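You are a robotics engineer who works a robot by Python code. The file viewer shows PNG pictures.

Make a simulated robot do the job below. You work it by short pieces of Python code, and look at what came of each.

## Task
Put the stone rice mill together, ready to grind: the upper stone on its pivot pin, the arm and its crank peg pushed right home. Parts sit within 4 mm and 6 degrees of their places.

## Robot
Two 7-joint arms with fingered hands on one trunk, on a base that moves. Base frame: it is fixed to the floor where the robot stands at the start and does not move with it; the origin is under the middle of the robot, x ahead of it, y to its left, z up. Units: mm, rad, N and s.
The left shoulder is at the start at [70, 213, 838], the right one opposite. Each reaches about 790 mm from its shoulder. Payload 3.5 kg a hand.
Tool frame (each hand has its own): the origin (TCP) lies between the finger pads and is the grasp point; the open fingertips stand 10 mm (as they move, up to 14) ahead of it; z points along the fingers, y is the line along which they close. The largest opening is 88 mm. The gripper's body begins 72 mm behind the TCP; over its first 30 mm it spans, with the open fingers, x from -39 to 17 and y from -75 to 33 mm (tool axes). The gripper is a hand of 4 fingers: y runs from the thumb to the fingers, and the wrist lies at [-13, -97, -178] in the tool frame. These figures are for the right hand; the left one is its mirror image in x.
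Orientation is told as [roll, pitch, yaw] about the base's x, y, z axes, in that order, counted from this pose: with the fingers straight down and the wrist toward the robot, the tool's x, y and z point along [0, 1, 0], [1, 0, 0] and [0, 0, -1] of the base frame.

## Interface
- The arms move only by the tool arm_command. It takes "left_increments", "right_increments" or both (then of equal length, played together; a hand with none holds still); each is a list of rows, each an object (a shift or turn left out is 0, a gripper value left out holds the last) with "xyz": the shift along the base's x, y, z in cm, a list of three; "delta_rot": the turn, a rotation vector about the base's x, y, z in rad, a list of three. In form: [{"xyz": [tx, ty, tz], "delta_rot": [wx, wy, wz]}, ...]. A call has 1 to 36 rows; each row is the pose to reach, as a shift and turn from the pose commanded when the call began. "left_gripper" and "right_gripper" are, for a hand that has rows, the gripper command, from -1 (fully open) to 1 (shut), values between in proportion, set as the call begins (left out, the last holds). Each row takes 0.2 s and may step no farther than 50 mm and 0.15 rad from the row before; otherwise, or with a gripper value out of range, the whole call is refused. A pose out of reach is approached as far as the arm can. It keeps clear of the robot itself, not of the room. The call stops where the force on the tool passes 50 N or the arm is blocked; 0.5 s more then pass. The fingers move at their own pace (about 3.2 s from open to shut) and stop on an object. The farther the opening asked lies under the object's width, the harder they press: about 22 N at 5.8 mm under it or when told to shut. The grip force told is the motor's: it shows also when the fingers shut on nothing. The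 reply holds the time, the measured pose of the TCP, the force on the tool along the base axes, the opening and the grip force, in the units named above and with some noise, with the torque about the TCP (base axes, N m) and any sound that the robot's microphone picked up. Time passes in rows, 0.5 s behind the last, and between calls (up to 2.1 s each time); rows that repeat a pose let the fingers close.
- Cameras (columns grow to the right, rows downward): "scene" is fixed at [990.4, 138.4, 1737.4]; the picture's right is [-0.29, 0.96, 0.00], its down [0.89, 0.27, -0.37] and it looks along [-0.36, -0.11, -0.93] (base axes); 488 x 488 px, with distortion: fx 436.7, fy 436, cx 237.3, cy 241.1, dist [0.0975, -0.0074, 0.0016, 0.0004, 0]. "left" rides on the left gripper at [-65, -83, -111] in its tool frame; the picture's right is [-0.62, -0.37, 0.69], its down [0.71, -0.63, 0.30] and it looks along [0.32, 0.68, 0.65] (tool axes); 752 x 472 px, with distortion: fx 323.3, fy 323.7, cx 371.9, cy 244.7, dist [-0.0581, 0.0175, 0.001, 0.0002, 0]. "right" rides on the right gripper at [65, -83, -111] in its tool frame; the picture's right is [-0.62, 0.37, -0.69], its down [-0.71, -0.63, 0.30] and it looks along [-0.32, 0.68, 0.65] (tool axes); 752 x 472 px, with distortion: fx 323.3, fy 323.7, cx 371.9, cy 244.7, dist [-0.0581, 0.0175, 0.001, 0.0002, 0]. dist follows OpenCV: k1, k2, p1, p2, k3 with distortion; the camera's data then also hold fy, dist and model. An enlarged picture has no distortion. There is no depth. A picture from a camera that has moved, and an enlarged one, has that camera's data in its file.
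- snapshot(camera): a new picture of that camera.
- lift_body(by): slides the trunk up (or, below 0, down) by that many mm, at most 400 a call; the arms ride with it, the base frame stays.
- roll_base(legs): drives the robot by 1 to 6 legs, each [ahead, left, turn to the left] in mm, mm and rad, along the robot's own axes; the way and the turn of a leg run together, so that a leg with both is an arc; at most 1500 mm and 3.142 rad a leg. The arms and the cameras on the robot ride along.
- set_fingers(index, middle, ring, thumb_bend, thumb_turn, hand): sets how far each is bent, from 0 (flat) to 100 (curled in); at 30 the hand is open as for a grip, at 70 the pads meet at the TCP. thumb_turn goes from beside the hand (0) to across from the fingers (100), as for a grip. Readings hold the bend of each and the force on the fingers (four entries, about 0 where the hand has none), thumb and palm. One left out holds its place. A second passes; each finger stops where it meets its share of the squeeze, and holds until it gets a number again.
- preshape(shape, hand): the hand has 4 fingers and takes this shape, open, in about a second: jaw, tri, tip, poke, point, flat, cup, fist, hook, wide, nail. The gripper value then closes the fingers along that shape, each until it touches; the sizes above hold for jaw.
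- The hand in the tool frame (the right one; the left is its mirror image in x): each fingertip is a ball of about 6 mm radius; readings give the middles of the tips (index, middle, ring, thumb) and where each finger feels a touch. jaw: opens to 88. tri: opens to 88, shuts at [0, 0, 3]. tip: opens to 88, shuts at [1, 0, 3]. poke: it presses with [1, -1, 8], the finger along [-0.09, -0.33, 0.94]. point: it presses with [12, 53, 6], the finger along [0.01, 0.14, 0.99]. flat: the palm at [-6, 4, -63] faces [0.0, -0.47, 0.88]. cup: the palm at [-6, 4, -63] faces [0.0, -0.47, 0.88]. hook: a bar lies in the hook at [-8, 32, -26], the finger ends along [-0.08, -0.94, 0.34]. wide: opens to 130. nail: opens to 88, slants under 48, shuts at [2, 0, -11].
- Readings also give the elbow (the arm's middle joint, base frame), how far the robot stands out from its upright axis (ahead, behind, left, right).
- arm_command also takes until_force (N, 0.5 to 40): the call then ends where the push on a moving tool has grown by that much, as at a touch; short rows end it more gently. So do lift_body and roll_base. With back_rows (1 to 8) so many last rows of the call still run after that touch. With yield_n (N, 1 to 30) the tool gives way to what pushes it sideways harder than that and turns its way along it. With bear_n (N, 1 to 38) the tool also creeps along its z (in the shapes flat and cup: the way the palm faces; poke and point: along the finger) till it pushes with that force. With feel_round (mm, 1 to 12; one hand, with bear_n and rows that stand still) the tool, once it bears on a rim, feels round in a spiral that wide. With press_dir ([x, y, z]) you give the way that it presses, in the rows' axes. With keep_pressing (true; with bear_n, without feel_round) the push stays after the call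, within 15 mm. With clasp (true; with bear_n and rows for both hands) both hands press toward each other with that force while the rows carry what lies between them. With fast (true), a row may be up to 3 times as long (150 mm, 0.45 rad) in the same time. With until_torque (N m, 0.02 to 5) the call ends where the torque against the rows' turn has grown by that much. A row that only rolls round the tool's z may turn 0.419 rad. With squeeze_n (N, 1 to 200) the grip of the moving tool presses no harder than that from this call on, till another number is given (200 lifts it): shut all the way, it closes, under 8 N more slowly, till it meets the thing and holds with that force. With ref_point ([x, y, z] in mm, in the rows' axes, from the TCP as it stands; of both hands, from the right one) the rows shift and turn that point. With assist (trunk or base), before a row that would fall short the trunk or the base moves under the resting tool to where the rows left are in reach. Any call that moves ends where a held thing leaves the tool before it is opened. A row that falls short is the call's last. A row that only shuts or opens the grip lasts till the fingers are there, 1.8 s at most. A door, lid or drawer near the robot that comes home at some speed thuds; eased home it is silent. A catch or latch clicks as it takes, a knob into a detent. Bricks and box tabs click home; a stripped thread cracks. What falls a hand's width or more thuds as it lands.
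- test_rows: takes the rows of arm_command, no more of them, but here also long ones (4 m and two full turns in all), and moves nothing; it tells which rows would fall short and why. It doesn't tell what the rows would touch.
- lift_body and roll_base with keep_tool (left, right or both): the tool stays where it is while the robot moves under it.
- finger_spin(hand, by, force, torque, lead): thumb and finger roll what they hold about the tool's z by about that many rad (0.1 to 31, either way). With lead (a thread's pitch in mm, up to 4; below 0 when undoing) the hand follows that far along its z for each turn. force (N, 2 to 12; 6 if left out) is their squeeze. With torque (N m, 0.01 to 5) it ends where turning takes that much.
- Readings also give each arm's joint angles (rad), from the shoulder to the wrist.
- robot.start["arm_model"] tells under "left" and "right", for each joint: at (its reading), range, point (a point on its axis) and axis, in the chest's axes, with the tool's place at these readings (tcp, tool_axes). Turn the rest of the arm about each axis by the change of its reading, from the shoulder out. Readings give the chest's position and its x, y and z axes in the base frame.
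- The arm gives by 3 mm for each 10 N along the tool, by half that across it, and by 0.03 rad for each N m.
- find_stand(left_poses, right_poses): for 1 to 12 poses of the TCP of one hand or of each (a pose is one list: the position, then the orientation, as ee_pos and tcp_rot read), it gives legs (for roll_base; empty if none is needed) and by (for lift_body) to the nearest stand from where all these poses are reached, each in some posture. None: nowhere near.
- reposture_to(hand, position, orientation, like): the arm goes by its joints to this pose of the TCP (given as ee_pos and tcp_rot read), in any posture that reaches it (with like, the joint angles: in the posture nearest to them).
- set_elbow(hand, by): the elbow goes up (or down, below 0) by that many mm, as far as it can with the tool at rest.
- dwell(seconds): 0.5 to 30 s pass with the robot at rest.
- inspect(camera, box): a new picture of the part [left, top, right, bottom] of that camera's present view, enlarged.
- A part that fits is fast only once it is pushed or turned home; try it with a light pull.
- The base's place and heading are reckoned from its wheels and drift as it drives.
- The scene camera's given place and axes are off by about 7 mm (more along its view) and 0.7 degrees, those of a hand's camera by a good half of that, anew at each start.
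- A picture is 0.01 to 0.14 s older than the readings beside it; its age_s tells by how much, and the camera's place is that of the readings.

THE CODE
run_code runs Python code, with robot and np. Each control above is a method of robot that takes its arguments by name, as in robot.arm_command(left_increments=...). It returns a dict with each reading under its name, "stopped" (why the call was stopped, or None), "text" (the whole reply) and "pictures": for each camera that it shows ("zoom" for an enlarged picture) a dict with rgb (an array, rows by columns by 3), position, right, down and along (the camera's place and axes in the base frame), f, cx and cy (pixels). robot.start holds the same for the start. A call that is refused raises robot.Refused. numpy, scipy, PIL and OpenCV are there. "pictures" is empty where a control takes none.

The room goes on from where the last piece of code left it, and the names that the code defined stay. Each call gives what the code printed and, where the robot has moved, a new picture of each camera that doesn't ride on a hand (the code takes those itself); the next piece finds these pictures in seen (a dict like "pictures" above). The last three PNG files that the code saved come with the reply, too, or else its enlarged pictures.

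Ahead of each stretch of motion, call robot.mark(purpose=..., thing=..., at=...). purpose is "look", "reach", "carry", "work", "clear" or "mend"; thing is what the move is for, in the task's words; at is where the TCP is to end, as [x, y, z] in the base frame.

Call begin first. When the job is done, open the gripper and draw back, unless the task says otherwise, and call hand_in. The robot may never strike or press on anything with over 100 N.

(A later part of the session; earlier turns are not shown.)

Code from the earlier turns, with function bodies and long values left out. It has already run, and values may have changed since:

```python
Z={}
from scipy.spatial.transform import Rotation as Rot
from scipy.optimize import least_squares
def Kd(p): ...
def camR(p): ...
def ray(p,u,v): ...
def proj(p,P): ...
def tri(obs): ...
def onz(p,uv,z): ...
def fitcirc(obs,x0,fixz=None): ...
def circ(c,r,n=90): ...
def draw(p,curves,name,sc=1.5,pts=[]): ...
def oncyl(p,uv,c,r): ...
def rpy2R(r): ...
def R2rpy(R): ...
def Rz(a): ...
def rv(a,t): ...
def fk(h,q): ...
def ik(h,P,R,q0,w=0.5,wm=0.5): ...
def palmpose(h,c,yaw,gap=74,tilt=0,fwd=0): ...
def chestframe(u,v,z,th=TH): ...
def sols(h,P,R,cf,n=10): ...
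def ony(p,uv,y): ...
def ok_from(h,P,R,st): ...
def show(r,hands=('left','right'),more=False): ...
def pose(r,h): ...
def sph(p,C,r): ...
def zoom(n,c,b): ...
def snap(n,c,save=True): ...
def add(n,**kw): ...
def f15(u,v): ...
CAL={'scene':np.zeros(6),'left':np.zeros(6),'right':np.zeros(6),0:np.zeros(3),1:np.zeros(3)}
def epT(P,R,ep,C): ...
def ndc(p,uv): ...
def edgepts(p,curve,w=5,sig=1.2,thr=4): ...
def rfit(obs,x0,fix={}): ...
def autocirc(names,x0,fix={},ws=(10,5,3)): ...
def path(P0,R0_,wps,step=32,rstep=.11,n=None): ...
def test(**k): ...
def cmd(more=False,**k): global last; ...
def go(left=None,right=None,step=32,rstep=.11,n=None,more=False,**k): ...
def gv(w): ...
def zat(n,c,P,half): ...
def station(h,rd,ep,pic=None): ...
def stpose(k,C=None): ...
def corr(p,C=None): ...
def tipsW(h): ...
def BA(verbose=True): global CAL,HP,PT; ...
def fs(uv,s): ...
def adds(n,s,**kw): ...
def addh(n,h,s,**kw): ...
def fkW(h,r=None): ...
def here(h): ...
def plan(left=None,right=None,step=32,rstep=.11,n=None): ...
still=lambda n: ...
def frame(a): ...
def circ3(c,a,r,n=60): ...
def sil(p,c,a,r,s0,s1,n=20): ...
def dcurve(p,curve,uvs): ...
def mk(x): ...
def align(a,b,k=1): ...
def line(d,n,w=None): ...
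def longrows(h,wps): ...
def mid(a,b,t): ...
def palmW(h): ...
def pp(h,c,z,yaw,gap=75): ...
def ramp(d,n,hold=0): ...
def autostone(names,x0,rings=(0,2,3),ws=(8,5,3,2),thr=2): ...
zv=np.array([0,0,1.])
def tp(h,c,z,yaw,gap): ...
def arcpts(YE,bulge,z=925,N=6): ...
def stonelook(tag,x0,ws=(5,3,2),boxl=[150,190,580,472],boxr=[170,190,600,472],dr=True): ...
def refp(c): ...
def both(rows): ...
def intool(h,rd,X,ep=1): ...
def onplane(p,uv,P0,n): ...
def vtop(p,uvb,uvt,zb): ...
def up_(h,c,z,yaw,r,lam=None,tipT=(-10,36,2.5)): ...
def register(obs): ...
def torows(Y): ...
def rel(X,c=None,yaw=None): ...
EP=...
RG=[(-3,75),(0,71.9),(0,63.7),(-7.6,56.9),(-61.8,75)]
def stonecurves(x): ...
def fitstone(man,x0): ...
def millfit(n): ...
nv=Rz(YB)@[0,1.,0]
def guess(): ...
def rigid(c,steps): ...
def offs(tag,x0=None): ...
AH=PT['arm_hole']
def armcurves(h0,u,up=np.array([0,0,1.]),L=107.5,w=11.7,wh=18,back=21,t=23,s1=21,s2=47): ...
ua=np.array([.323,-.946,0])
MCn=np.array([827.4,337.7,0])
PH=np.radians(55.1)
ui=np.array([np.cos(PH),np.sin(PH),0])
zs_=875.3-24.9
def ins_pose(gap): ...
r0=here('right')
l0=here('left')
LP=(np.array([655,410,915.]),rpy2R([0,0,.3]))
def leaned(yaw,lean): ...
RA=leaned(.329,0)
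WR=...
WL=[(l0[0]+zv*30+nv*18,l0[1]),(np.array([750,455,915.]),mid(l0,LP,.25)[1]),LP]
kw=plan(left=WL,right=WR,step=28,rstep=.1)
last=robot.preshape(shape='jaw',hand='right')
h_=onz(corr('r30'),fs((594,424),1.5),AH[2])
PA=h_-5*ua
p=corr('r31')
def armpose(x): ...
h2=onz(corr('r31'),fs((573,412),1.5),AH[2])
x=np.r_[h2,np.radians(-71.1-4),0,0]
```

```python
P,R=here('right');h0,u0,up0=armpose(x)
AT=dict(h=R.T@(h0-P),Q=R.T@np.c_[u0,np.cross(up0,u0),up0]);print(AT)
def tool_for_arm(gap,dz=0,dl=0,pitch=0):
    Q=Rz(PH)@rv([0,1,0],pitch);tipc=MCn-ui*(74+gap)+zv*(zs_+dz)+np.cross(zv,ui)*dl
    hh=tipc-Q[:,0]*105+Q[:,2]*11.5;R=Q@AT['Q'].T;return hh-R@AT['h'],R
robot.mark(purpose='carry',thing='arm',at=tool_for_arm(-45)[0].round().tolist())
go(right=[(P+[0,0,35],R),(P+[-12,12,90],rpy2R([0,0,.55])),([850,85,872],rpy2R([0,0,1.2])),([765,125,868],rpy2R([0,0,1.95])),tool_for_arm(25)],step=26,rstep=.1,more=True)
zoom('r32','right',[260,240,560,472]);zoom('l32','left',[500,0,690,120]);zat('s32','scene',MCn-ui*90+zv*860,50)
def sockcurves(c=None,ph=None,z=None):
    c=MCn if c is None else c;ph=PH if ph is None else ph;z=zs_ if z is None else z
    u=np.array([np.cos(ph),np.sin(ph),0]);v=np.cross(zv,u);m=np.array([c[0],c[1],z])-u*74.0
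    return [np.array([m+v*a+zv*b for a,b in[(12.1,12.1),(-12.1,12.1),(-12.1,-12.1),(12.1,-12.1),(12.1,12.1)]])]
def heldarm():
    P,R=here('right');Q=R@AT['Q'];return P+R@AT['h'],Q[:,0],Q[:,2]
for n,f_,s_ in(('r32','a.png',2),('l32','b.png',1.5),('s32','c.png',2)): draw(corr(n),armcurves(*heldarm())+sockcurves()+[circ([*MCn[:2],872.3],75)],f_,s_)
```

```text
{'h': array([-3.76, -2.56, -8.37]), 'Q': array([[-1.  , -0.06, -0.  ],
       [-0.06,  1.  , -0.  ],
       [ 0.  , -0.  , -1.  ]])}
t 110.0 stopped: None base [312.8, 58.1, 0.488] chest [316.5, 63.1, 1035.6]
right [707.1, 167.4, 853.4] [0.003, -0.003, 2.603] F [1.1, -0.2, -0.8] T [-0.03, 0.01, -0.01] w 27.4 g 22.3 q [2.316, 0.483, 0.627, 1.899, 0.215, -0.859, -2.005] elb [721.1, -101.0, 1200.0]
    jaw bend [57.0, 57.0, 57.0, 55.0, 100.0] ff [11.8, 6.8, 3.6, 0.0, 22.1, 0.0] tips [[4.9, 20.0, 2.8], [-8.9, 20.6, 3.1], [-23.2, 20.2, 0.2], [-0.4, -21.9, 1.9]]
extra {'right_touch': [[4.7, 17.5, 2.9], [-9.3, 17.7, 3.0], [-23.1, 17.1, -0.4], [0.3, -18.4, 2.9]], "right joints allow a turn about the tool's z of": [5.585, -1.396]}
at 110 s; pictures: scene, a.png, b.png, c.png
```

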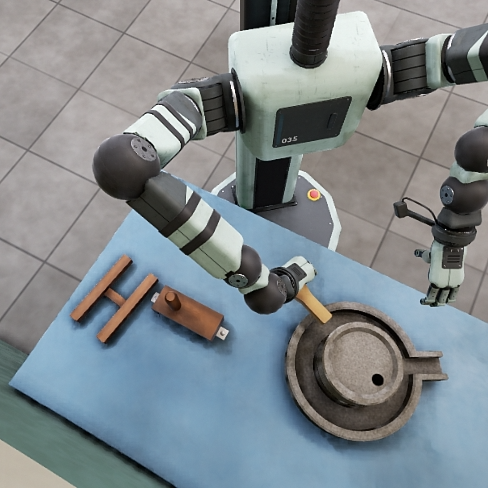

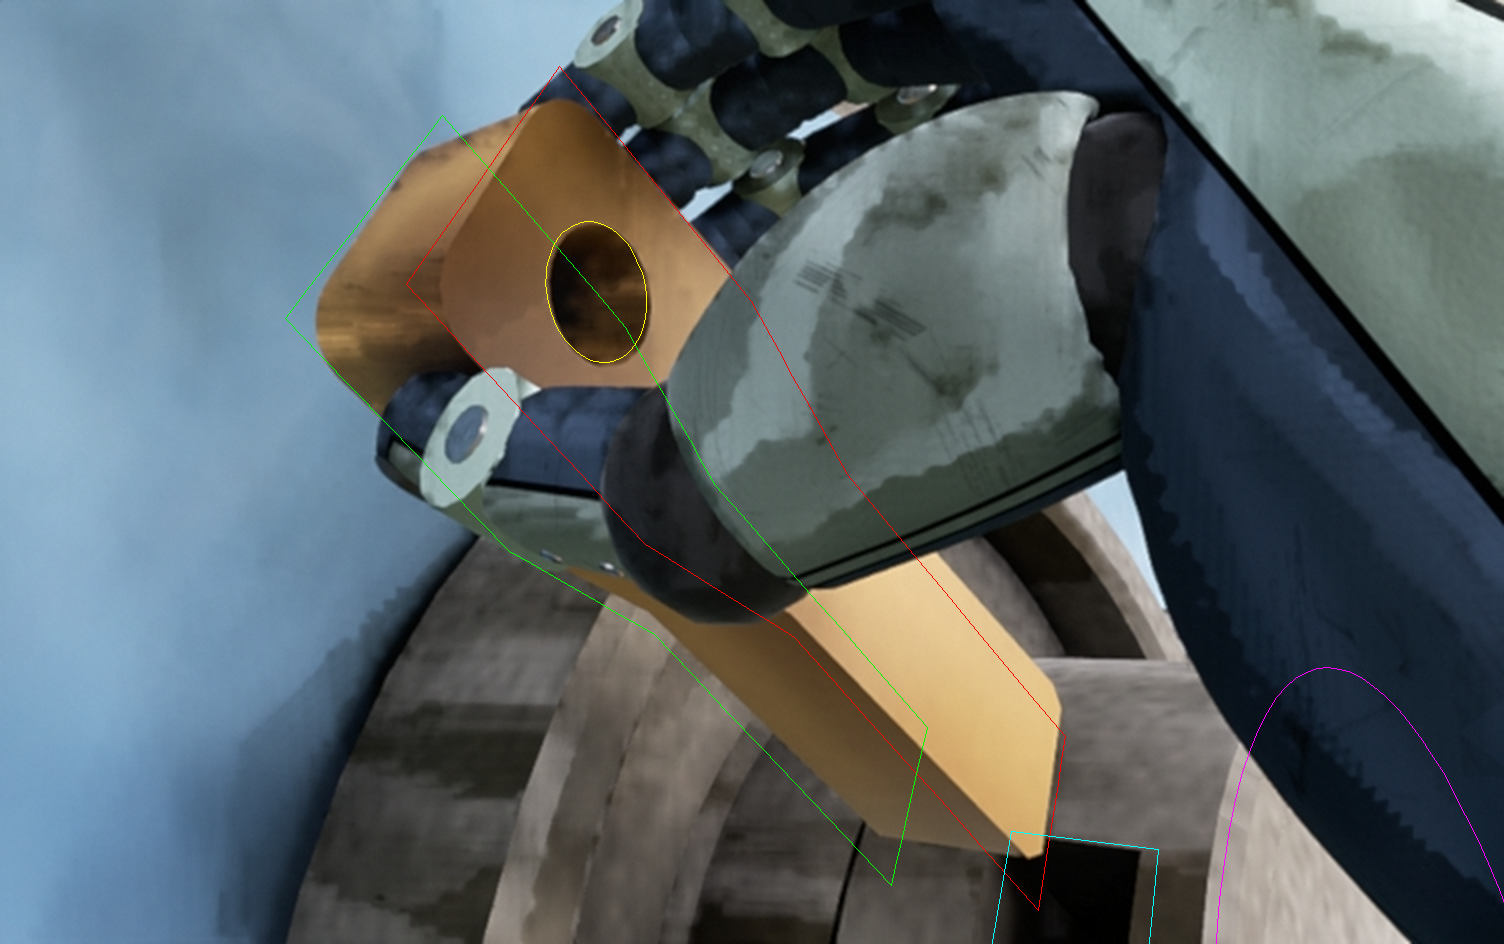

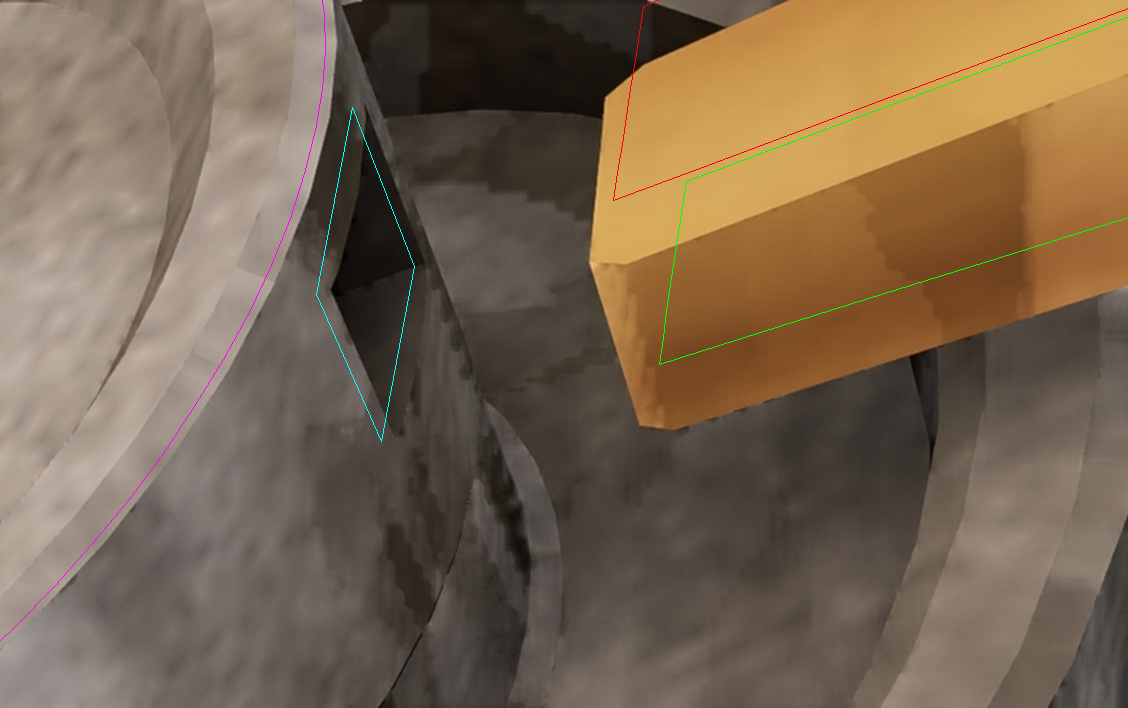

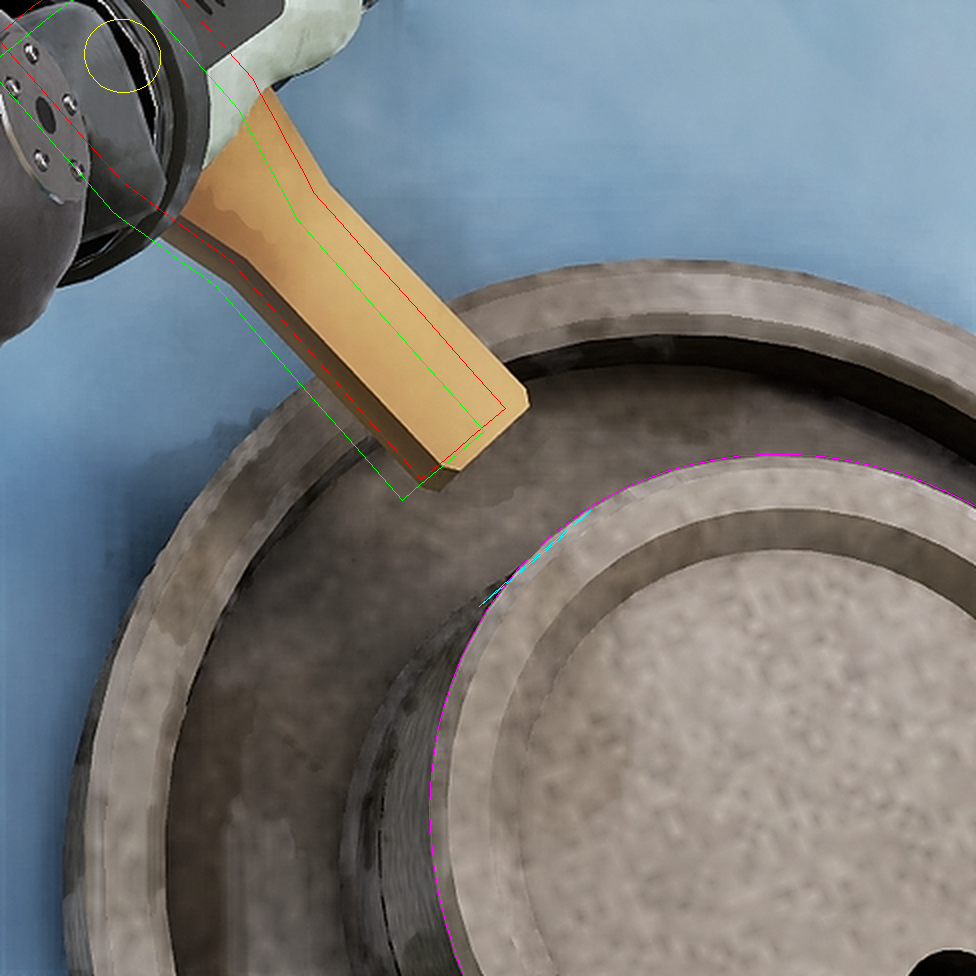

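```python
def bright(n,f_,s_=1.5,g=.55):
    p=dict(corr(n));p['rgb']=(255*(p['rgb']/255.)**g).astype(np.uint8);return p
zoom('l32s','left',[520,10,645,89]);zoom('r32s','right',[420,394,545,472]);zoom('l32w','left',[365,0,710,280])
draw(bright('l32s',''),[],'a.png',2);draw(bright('r32s',''),[],'b.png',2)
```

```text
at 110 s; pictures: a.png, b.png
```

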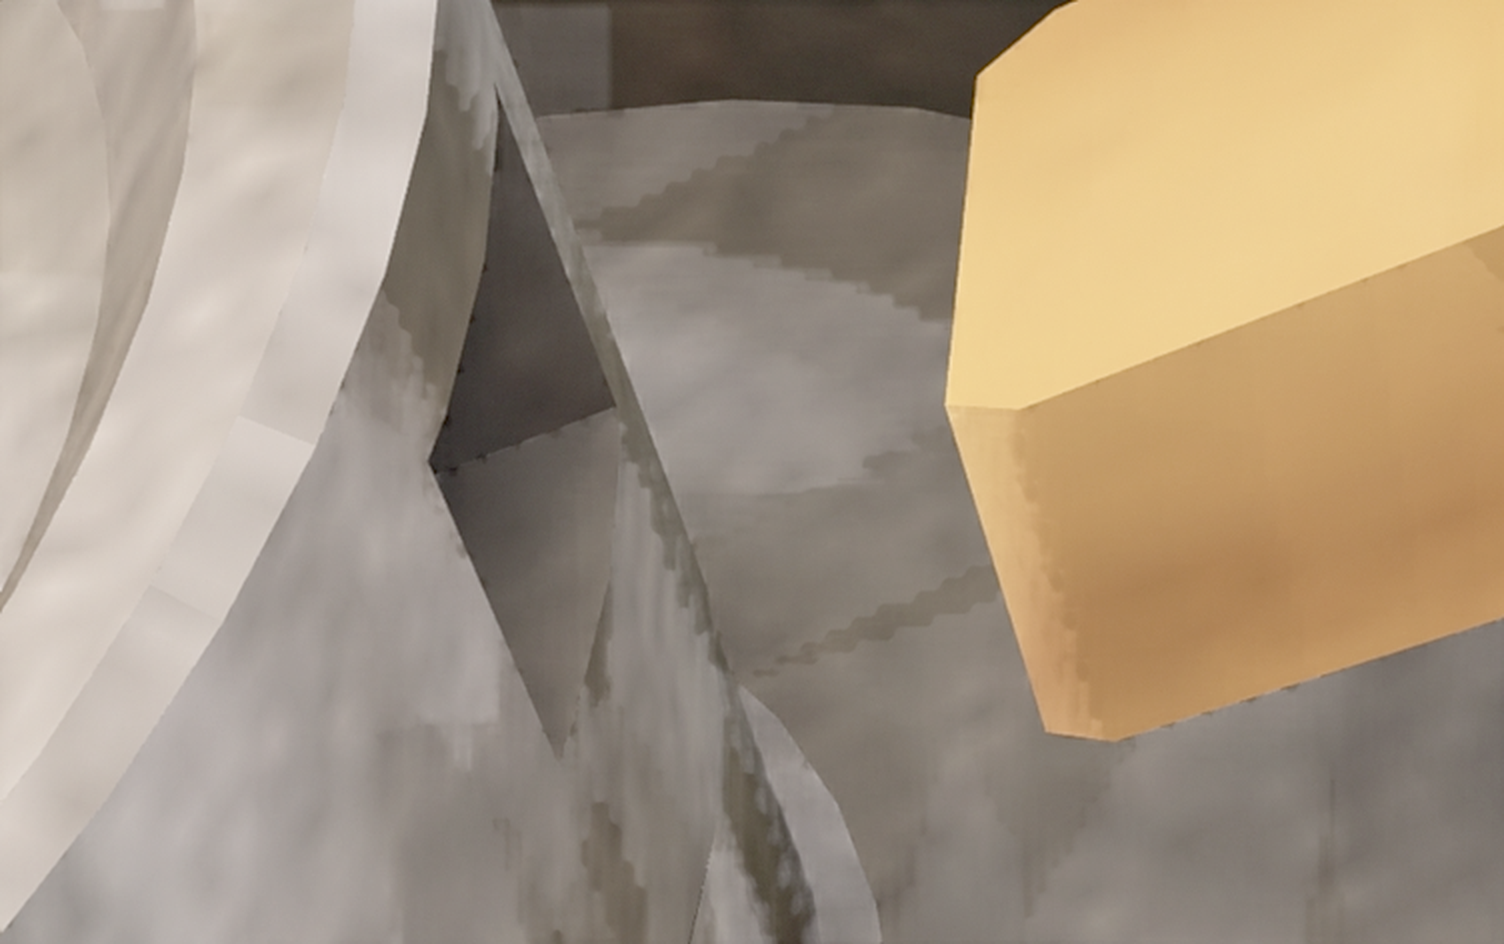

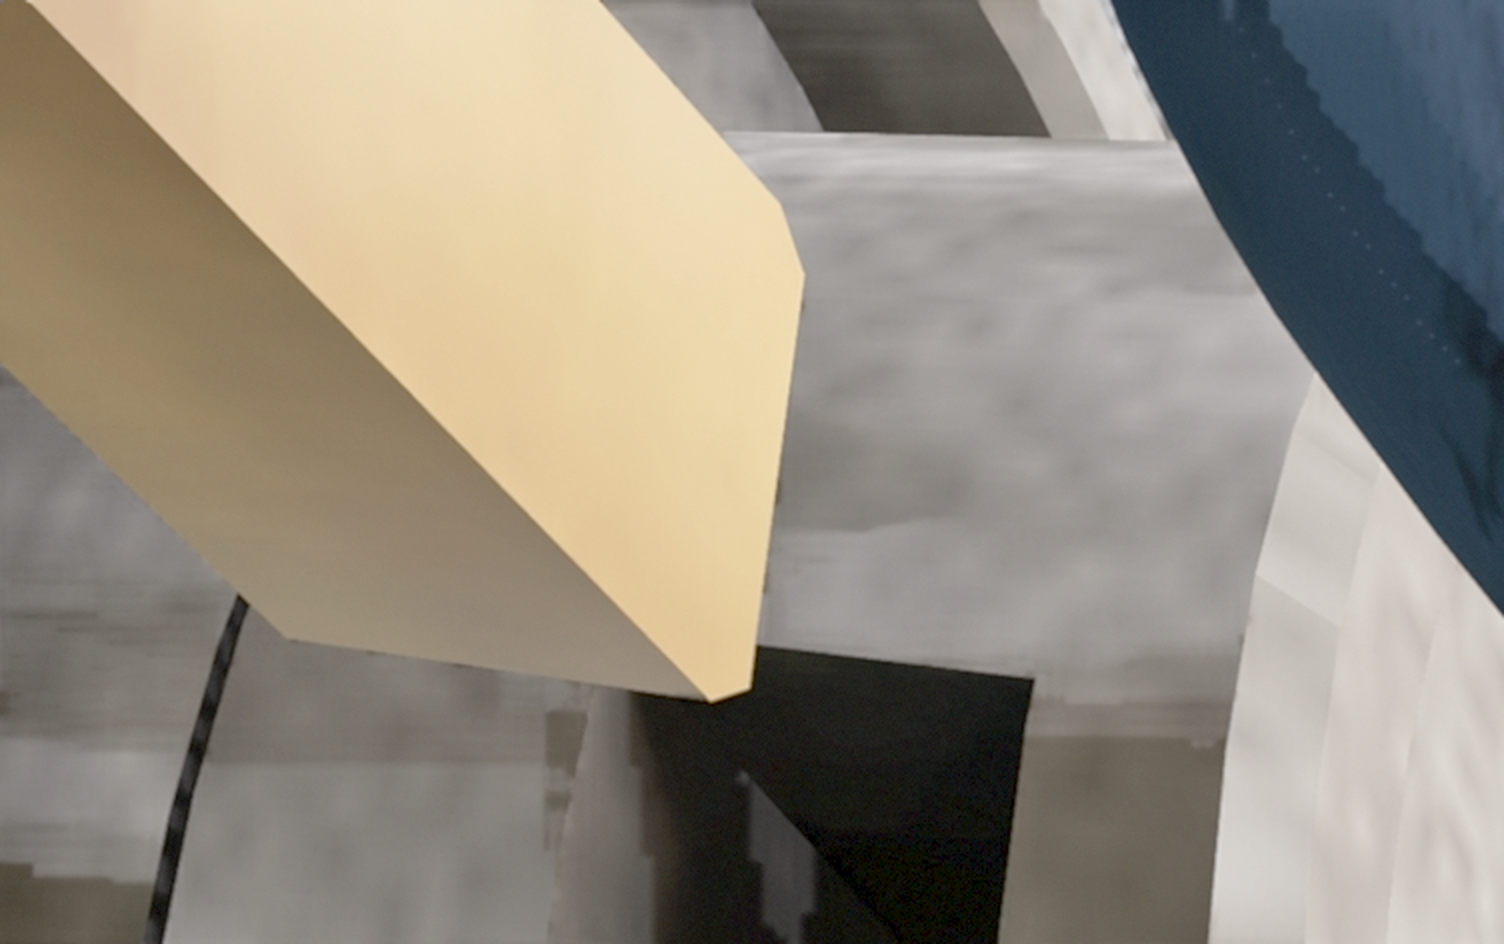

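```python
def jointfit(PO,LO,rings,xa0,xs0,dims0=None,fixd=False):
    ks=[station(h,last,EP) for h in('left','right')]
    d0=np.array(dims0 if dims0 is not None else [11.6,23,2.2,2.5,12.1,12.1,24.9])
    def geom(x):
        hh,u,up=armpose(x[:6]);v=np.cross(up,u);w,t,c,c2,sw,sh,sd=x[10:17];L=105
        A=lambda a,b,z:hh+u*a+v*b+up*z
        G=dict(A1=A(L,w-c,0),A2=A(L-c2,w,0),A3=A(L,c-w,0),A4=A(L-c2,-w,0),A1b=A(L,w-c,-t),A2b=A(L-c2,w,-t),A4b=A(L-c2,-w,-t),hole=hh,
               B2=A(50,w,0),B4=A(50,-w,0),B2b=A(50,w,-t),B4b=A(50,-w,-t),H1=A(-10,18,0),H2=A(20,18,0),H3b=A(-10,-18,-t),H4b=A(20,-18,-t))
        us=np.array([np.cos(x[9]),np.sin(x[9]),0]);vs=np.cross(zv,us);m=x[6:9]-zv*sd-us*np.sqrt(75**2-sw**2)
        G.update(STL=m+vs*sw+zv*sh,STR=m-vs*sw+zv*sh,SBL=m+vs*sw-zv*sh,SBR=m-vs*sw-zv*sh,SBRi=m-vs*sw-zv*sh+us*20,feed=x[6:9]+us*40-zv*7.6,mouth=m,tip=A(L,0,-t/2))
        return G
    ed=[(n,k,edgepts(corr(n),stonecurves(np.r_[xs0[:3],0,0])[0][k],w_,thr=2.5)) for n,k,w_ in rings]
    ed=[(n,k,np.array([np.r_[ndc(Z[n],uv),1] for uv in e])) for n,k,e in ed if len(e)]
    def C_(x):
        C=dict(CAL)
        for i,k in enumerate(ks): C[k]=x[17+6*i:23+6*i]
        return C
    names=set(o[0] for o in PO+LO+ed)
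    def f(x):
        G=geom(x);C=C_(x);cp={n:corr(n,C) for n in names};o=[]
        for n,s_,k,uv in PO:
            p=cp[n];d=np.linalg.norm(G[k]-p['position']);o.extend((proj(p,G[k])[0]-fs(uv,s_))/np.hypot(.8,.15*p['f']/d))
        for n,s_,k1,k2,uv in LO:
            p=cp[n];a,b=proj(p,[G[k1],G[k2]]);t=(b-a)/np.linalg.norm(b-a);e=np.array(fs(uv,s_))-a;d=np.linalg.norm(G[k1]-p['position']);o.append((t[0]*e[1]-t[1]*e[0])/np.hypot(.8,.15*p['f']/d))
        nn=len(o)
        for n,k,E in ed:
            p=cp[n];D=E@np.array([p['right'],p['down'],p['along']]);X=p['position']+D*((x[8]+RG[k][0]-p['position'][2])/D[:,2])[:,None]
            o.extend((np.linalg.norm(X[:,:2]-x[6:8],axis=1)-RG[k][1])/.8)
        o.extend((x[10:17]-d0)/(.02 if fixd else .4));o.append((x[8]-875.3)/1);o.extend(x[17:]/np.tile([2,2,1.5,.003,.003,.004],2))
        f.nn=nn;return np.array(o)
    s=least_squares(f,np.r_[xa0,xs0,d0,np.zeros(12)],x_scale='jac',loss='soft_l1',f_scale=1.,max_nfev=40)
    CAL.update(C_(s.x));x=s.x;G=geom(x)
    print('res',s.fun[:f.nn].round(1));print('dims',x[10:17],'stone',x[6:9],'stops',x[17:20],x[23:26])
    print('tip-mouth (along,left,up)',(G['tip']-G['mouth'])@Rz(x[9]),'arm yaw,pitch,roll',np.degrees(x[3:6]),'socket',np.degrees(x[9]))
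    return x,G
PO=[('l32s',2,k,uv) for k,uv in dict(A1=(945,405),A2=(1022,408),A3=(977,76),A4=(1058,6),A1b=(1045,731),A2b=(1115,741),STL=(429,461),STR=(497,84),SBL=(562,757),SBR=(616,406)).items()]
PO+=[('r32s',2,k,uv) for k,uv in dict(A1=(805,274),A2=(782,204),A3=(751,689),A4=(712,703),A4b=(288,639),STL=(1034,679)).items()]
PO+=[('r32',2,'hole',(597,294))]+[('s32',2,k,uv) for k,uv in dict(A1=(529,406),A2=(526,391),A3=(459,470),A4=(442,468)).items()]
snap('left32','left',False);PO+=[('left32',1,'feed',(409.5,82))]
LO=[('l32s',2,'A2','B2',(1490,232)),('l32s',2,'A2b','B2b',(1490,622)),('l32',1.5,'A2','B2',(1120,76)),('l32',1.5,'A2b','B2b',(1110,291)),('r32s',2,'A2','B2',(603,3)),('r32s',2,'A4','B4',(35,5)),('r32s',2,'A4b','B4b',(5,368)),
    ('r32s',2,'STL','SBL',(765,647)),('r32s',2,'STL','STR',(1003,900)),('l32s',2,'SBR','SBRi',(470,462)),('r32',2,'H1','H2',(650,178)),('r32',2,'H1','H2',(720,262)),('s32',2,'A2','B2',(330,182)),('s32',2,'A4','B4',(255,270))]
ha,u_,up__=heldarm()
xj,G=jointfit(PO,LO,[('s32',0,3),('s32',2,3),('l32w',0,5),('l32w',2,5),('l32w',3,5),('r32',0,9)],np.r_[ha,PH,0,0],np.r_[MCn[:2],875.3,PH])
```

```text
res [ 0.5 -0.4 -0.3  0.3 -0.1 -1.1 -0.8  0.2 -0.3 -0.1 -0.4 -0.3  0.5 -0.2 -0.3  0.5 -1.6  0.4  0.2  0.1  0.2  0.4 -0.2 -0.3 -0.4 -0.1 -0.4 -0.6 -0.6  0.  -0.9
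  0.1  2.5  0.1  0.2 -0.8 -0.3 -2.4  0.7 -0.1  0.2 -1.6  0.1  0.1  0.1  0.4 -0.8  0.   0.1  1.  -0.1  0.1  2.5 -0.6 -0.2  1.1  1.3 -0.3]
dims [12.11 24.1   2.05  3.08 12.15 12.27 25.85] stone [827.46 337.71 874.15] stops [0.5  0.41 0.65] [0.91 0.63 0.31]
tip-mouth (along,left,up) [-23.11   9.42  -0.99] arm yaw,pitch,roll [58.26  0.47  0.51] socket 55.84658867845132
at 110 s; pictures: none, as the robot has not moved
```

```python
def armcorr(xj,G,along,k=(1,.7,.7),dz=0,dl=0):
    Qa=Rot.from_euler('ZYX',xj[3:6]).as_matrix();Qt=Rot.from_euler('ZYX',[xj[3]+k[0]*(xj[9]-xj[3]),xj[4]*(1-k[1]),xj[5]*(1-k[2])]).as_matrix();D=Qt@Qa.T
    tgt=G['mouth']+Rz(xj[9])@[along,dl,dz];P,R=here('right');return tgt+D@(P-G['tip']),D@R
def setAT(xj):
    P,R=here('right');AT['h']=R.T@(xj[:3]-P);AT['Q']=R.T@Rot.from_euler('ZYX',xj[3:6]).as_matrix()
setAT(xj);PH=xj[9];ui=np.array([np.cos(PH),np.sin(PH),0])
go(right=[armcorr(xj,G,-10),armcorr(xj,G,-3.2)],step=7,rstep=.02)
def views(tag):
    zoom('l'+tag+'s','left',[520,10,645,89]);zoom('r'+tag+'s','right',[420,380,545,459]);zoom('l'+tag+'w','left',[365,0,710,280]);zoom('r'+tag,'right',[260,240,560,472]);zat('s'+tag,'scene',MCn-ui*90+zv*860,50);snap('left'+tag,'left',False);zoom('l'+tag,'left',[530,0,752,140])
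    draw(bright('l'+tag+'s',''),[],'a.png',2);draw(bright('r'+tag+'s',''),[],'b.png',2);draw(corr('s'+tag),[],'c.png',2)
views('33')
```

```text
t 111.5 stopped: None base [312.8, 58.1, 0.488] chest [316.5, 63.1, 1035.6]
right [722.6, 182.5, 853.7] [0.0, 0.004, 2.555] F [0.4, 0.1, -1.0] T [-0.01, 0.03, 0.0] w 26.2 g 21.7 q [2.286, 0.461, 0.637, 1.824, 0.208, -0.866, -1.974] elb [725.1, -93.8, 1197.2]
extra {'right_touch': [[4.8, 16.9, 2.9], [-10.2, 16.7, 4.5], [-23.2, 17.1, 0.0], [-1.2, -18.6, 2.1]], "right joints allow a turn about the tool's z of": [4.189, -1.396]}
at 112 s; pictures: scene, a.png, b.png, c.png
```

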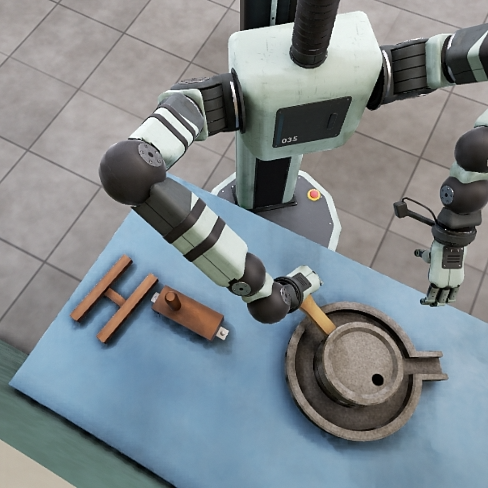

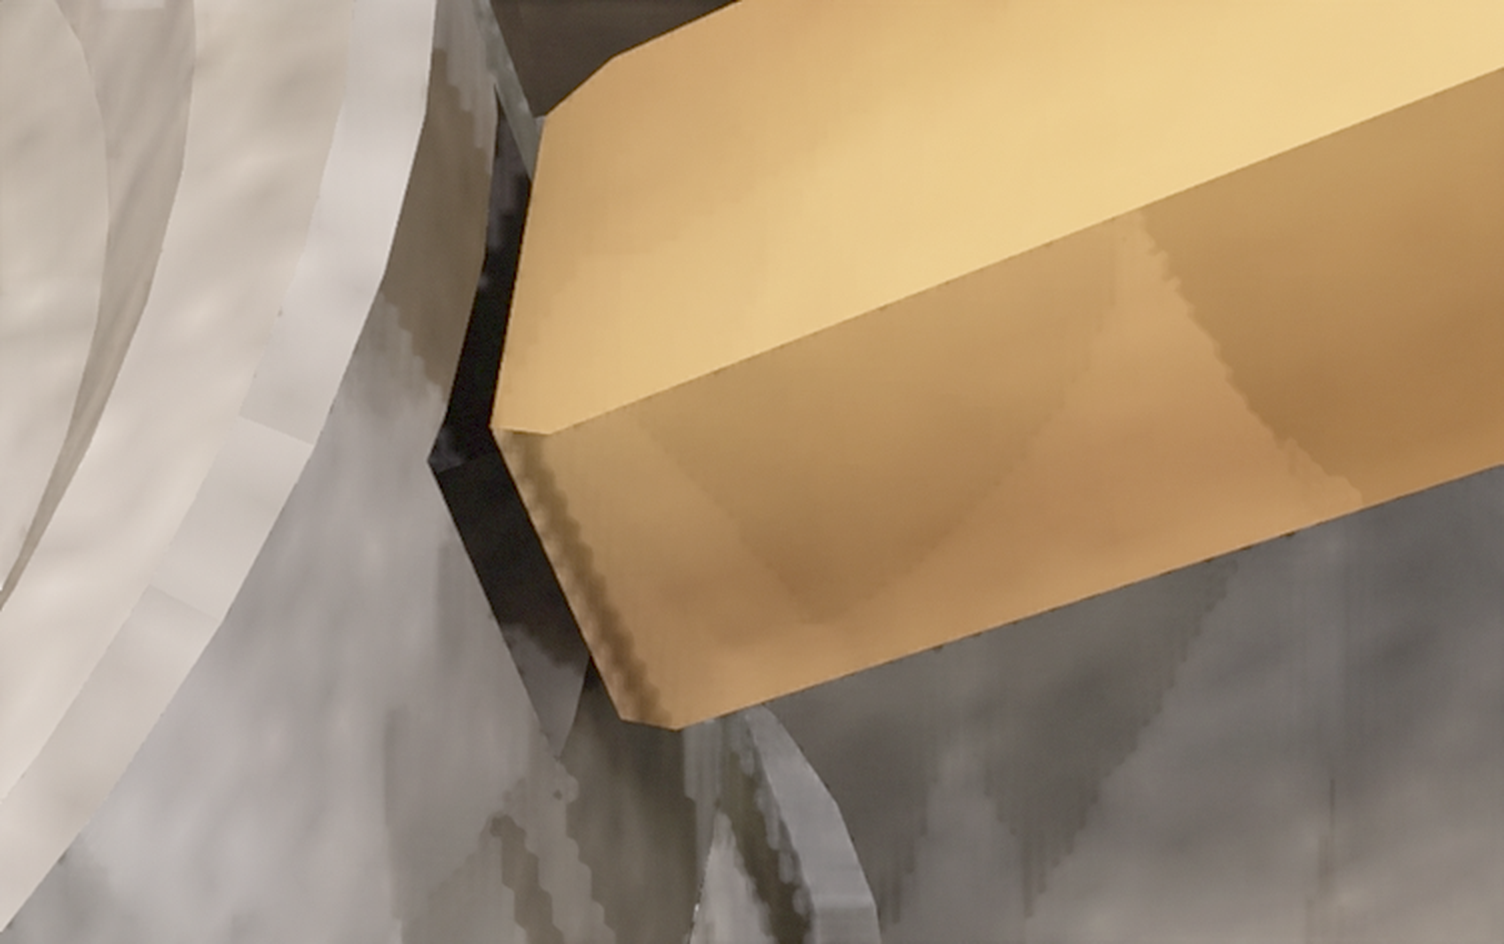

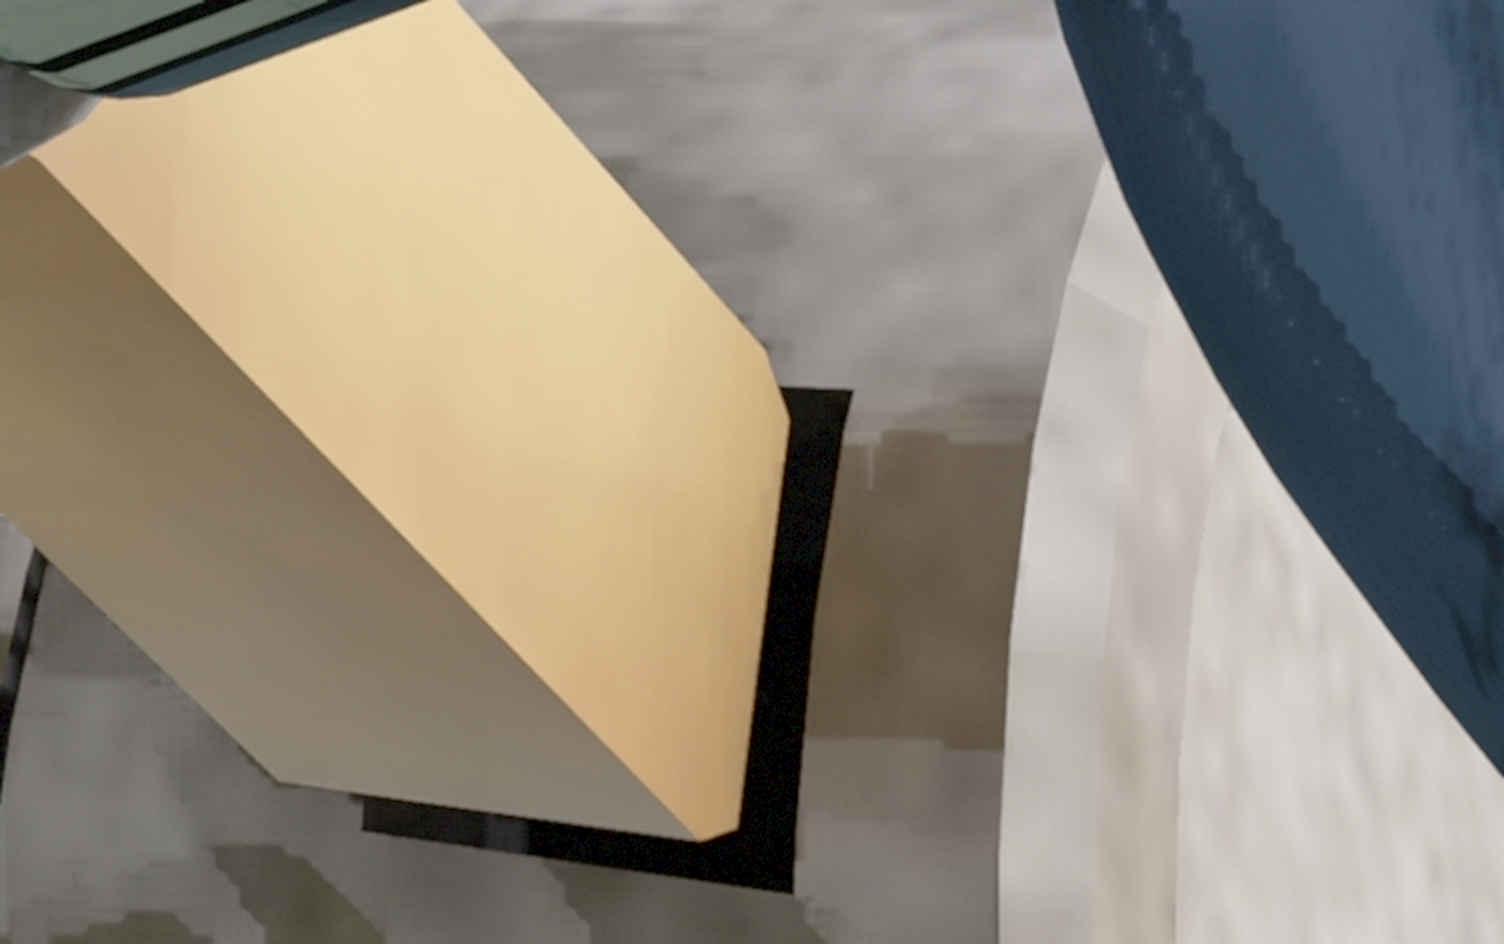

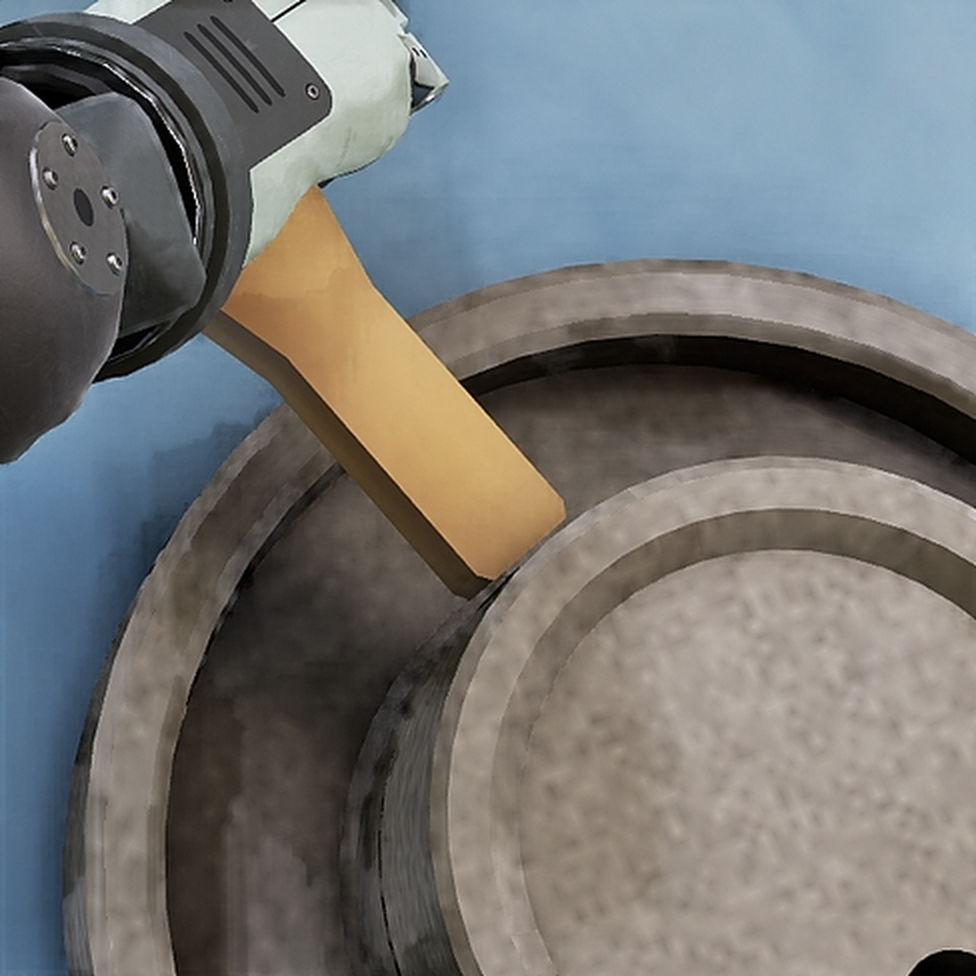

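```python
PO=[('l33s',2,k,uv) for k,uv in dict(A1=(491,428),A2=(551,434),A3=(545,118),A4=(613,58),A1b=(622,719),A2b=(677,729),STL=(429,461),STR=(497,84),SBL=(562,757)).items()]
PO+=[('r33s',2,k,uv) for k,uv in dict(A1=(791,420),A2=(767,350),A3=(739,829),A4=(700,843),A4b=(277,781),STL=(853,390),STR=(794,893),SBR=(362,830)).items()]
PO+=[('s33',2,k,uv) for k,uv in dict(A1=(566,514),A2=(563,499),A4=(477,576)).items()]+[('left33',1,'feed',(409.5,82))]
LO=[('l33s',2,'A2','B2',(1490,73)),('l33s',2,'A2b','B2b',(1490,467)),('l33s',2,'A4','B4',(735,2)),('r33s',2,'A2','B2',(460,3)),('r33s',2,'A4','B4',(35,156)),('r33s',2,'A4b','B4b',(5,516)),
    ('r33s',2,'STL','SBL',(785,387)),('s33',2,'A2','B2',(385,297)),('s33',2,'A4','B4',(300,371))]
ha,u_,up__=heldarm()
xj,G=jointfit(PO,LO,[('s33',0,3),('s33',2,3),('l33w',0,5),('l33w',2,5),('l33w',3,5),('r33',0,9)],np.r_[ha,PH,0,0],np.r_[MCn[:2],874.5,PH],dims0=[12,24,2,3,12.15,12.2,25.5])
for n,ks_ in(('l33s',['A1','A2','A3','A4','A1b','A2b']),):
    print({k:((tri([(corr(a),fs(uv,s_)) for a,s_,kk,uv in PO if kk==k and a[0]!='s'])[0]-G['mouth'])@Rz(xj[9])).round(2).tolist() for k in['A1','A2','A3','A4','STL','STR']})
```

```text
res [-0.2 -0.  -1.   0.5 -0.2 -0.5 -0.1 -0.1  0.  -0.5  0.1 -0.3  0.2 -0.3 -0.7  0.  -2.2  0.4  0.1 -0.2  0.2 -0.2 -0.5 -0.  -0.  -0.7 -0.2 -0.3  0.3  0.2 -0.8
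  0.1  0.1 -0.1 -0.   1.7 -0.1  0.1 -0.4 -1.2  0.2  0.3  0.1  0.  -0.3 -0.1  0.5  0.5  0.2 -0.1 -0.2]
dims [12.02 24.11  2.    3.04 12.22 12.25 25.66] stone [827.43 337.68 874.26] stops [0.44 0.61 0.62] [1.21 1.3  0.6 ]
tip-mouth (along,left,up) [-2.37 -0.63 -1.77] arm yaw,pitch,roll [55.65  1.34 -0.37] socket 55.892295686113755
{'A1': [-2.05, 9.44, 10.19], 'A2': [-5.17, 11.42, 10.26], 'A3': [-2.12, -10.53, 10.36], 'A4': [-5.15, -12.63, 10.39], 'STL': [0.01, 12.24, 12.2], 'STR': [-0.06, -12.17, 12.32]}
at 112 s; pictures: none, as the robot has not moved
```

```python
setAT(xj);PH=xj[9];ui=np.array([np.cos(PH),np.sin(PH),0]);vi=np.cross(zv,ui)
go(right=[armcorr(xj,G,-2.0,k=(.5,.7,.5),dz=.1)],n=2)
views('34')
```

```text
t 112.0 stopped: None base [312.8, 58.1, 0.488] chest [316.5, 63.0, 1035.6]
right [722.8, 183.7, 853.0] [-0.014, 0.002, 2.556] F [-0.4, 0.0, -1.5] T [-0.01, 0.02, 0.05] w 26.2 g 22.1 q [2.288, 0.468, 0.637, 1.838, 0.202, -0.848, -1.979] elb [723.0, -92.6, 1196.0]
extra {'right_touch': [[5.2, 16.9, 2.9], [-9.5, 17.3, 3.9], [-23.6, 17.1, -0.4], [-1.3, -19.4, 2.4]], "right joints allow a turn about the tool's z of": [5.585, -1.396]}
at 112 s; pictures: scene, a.png, b.png, c.png
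```

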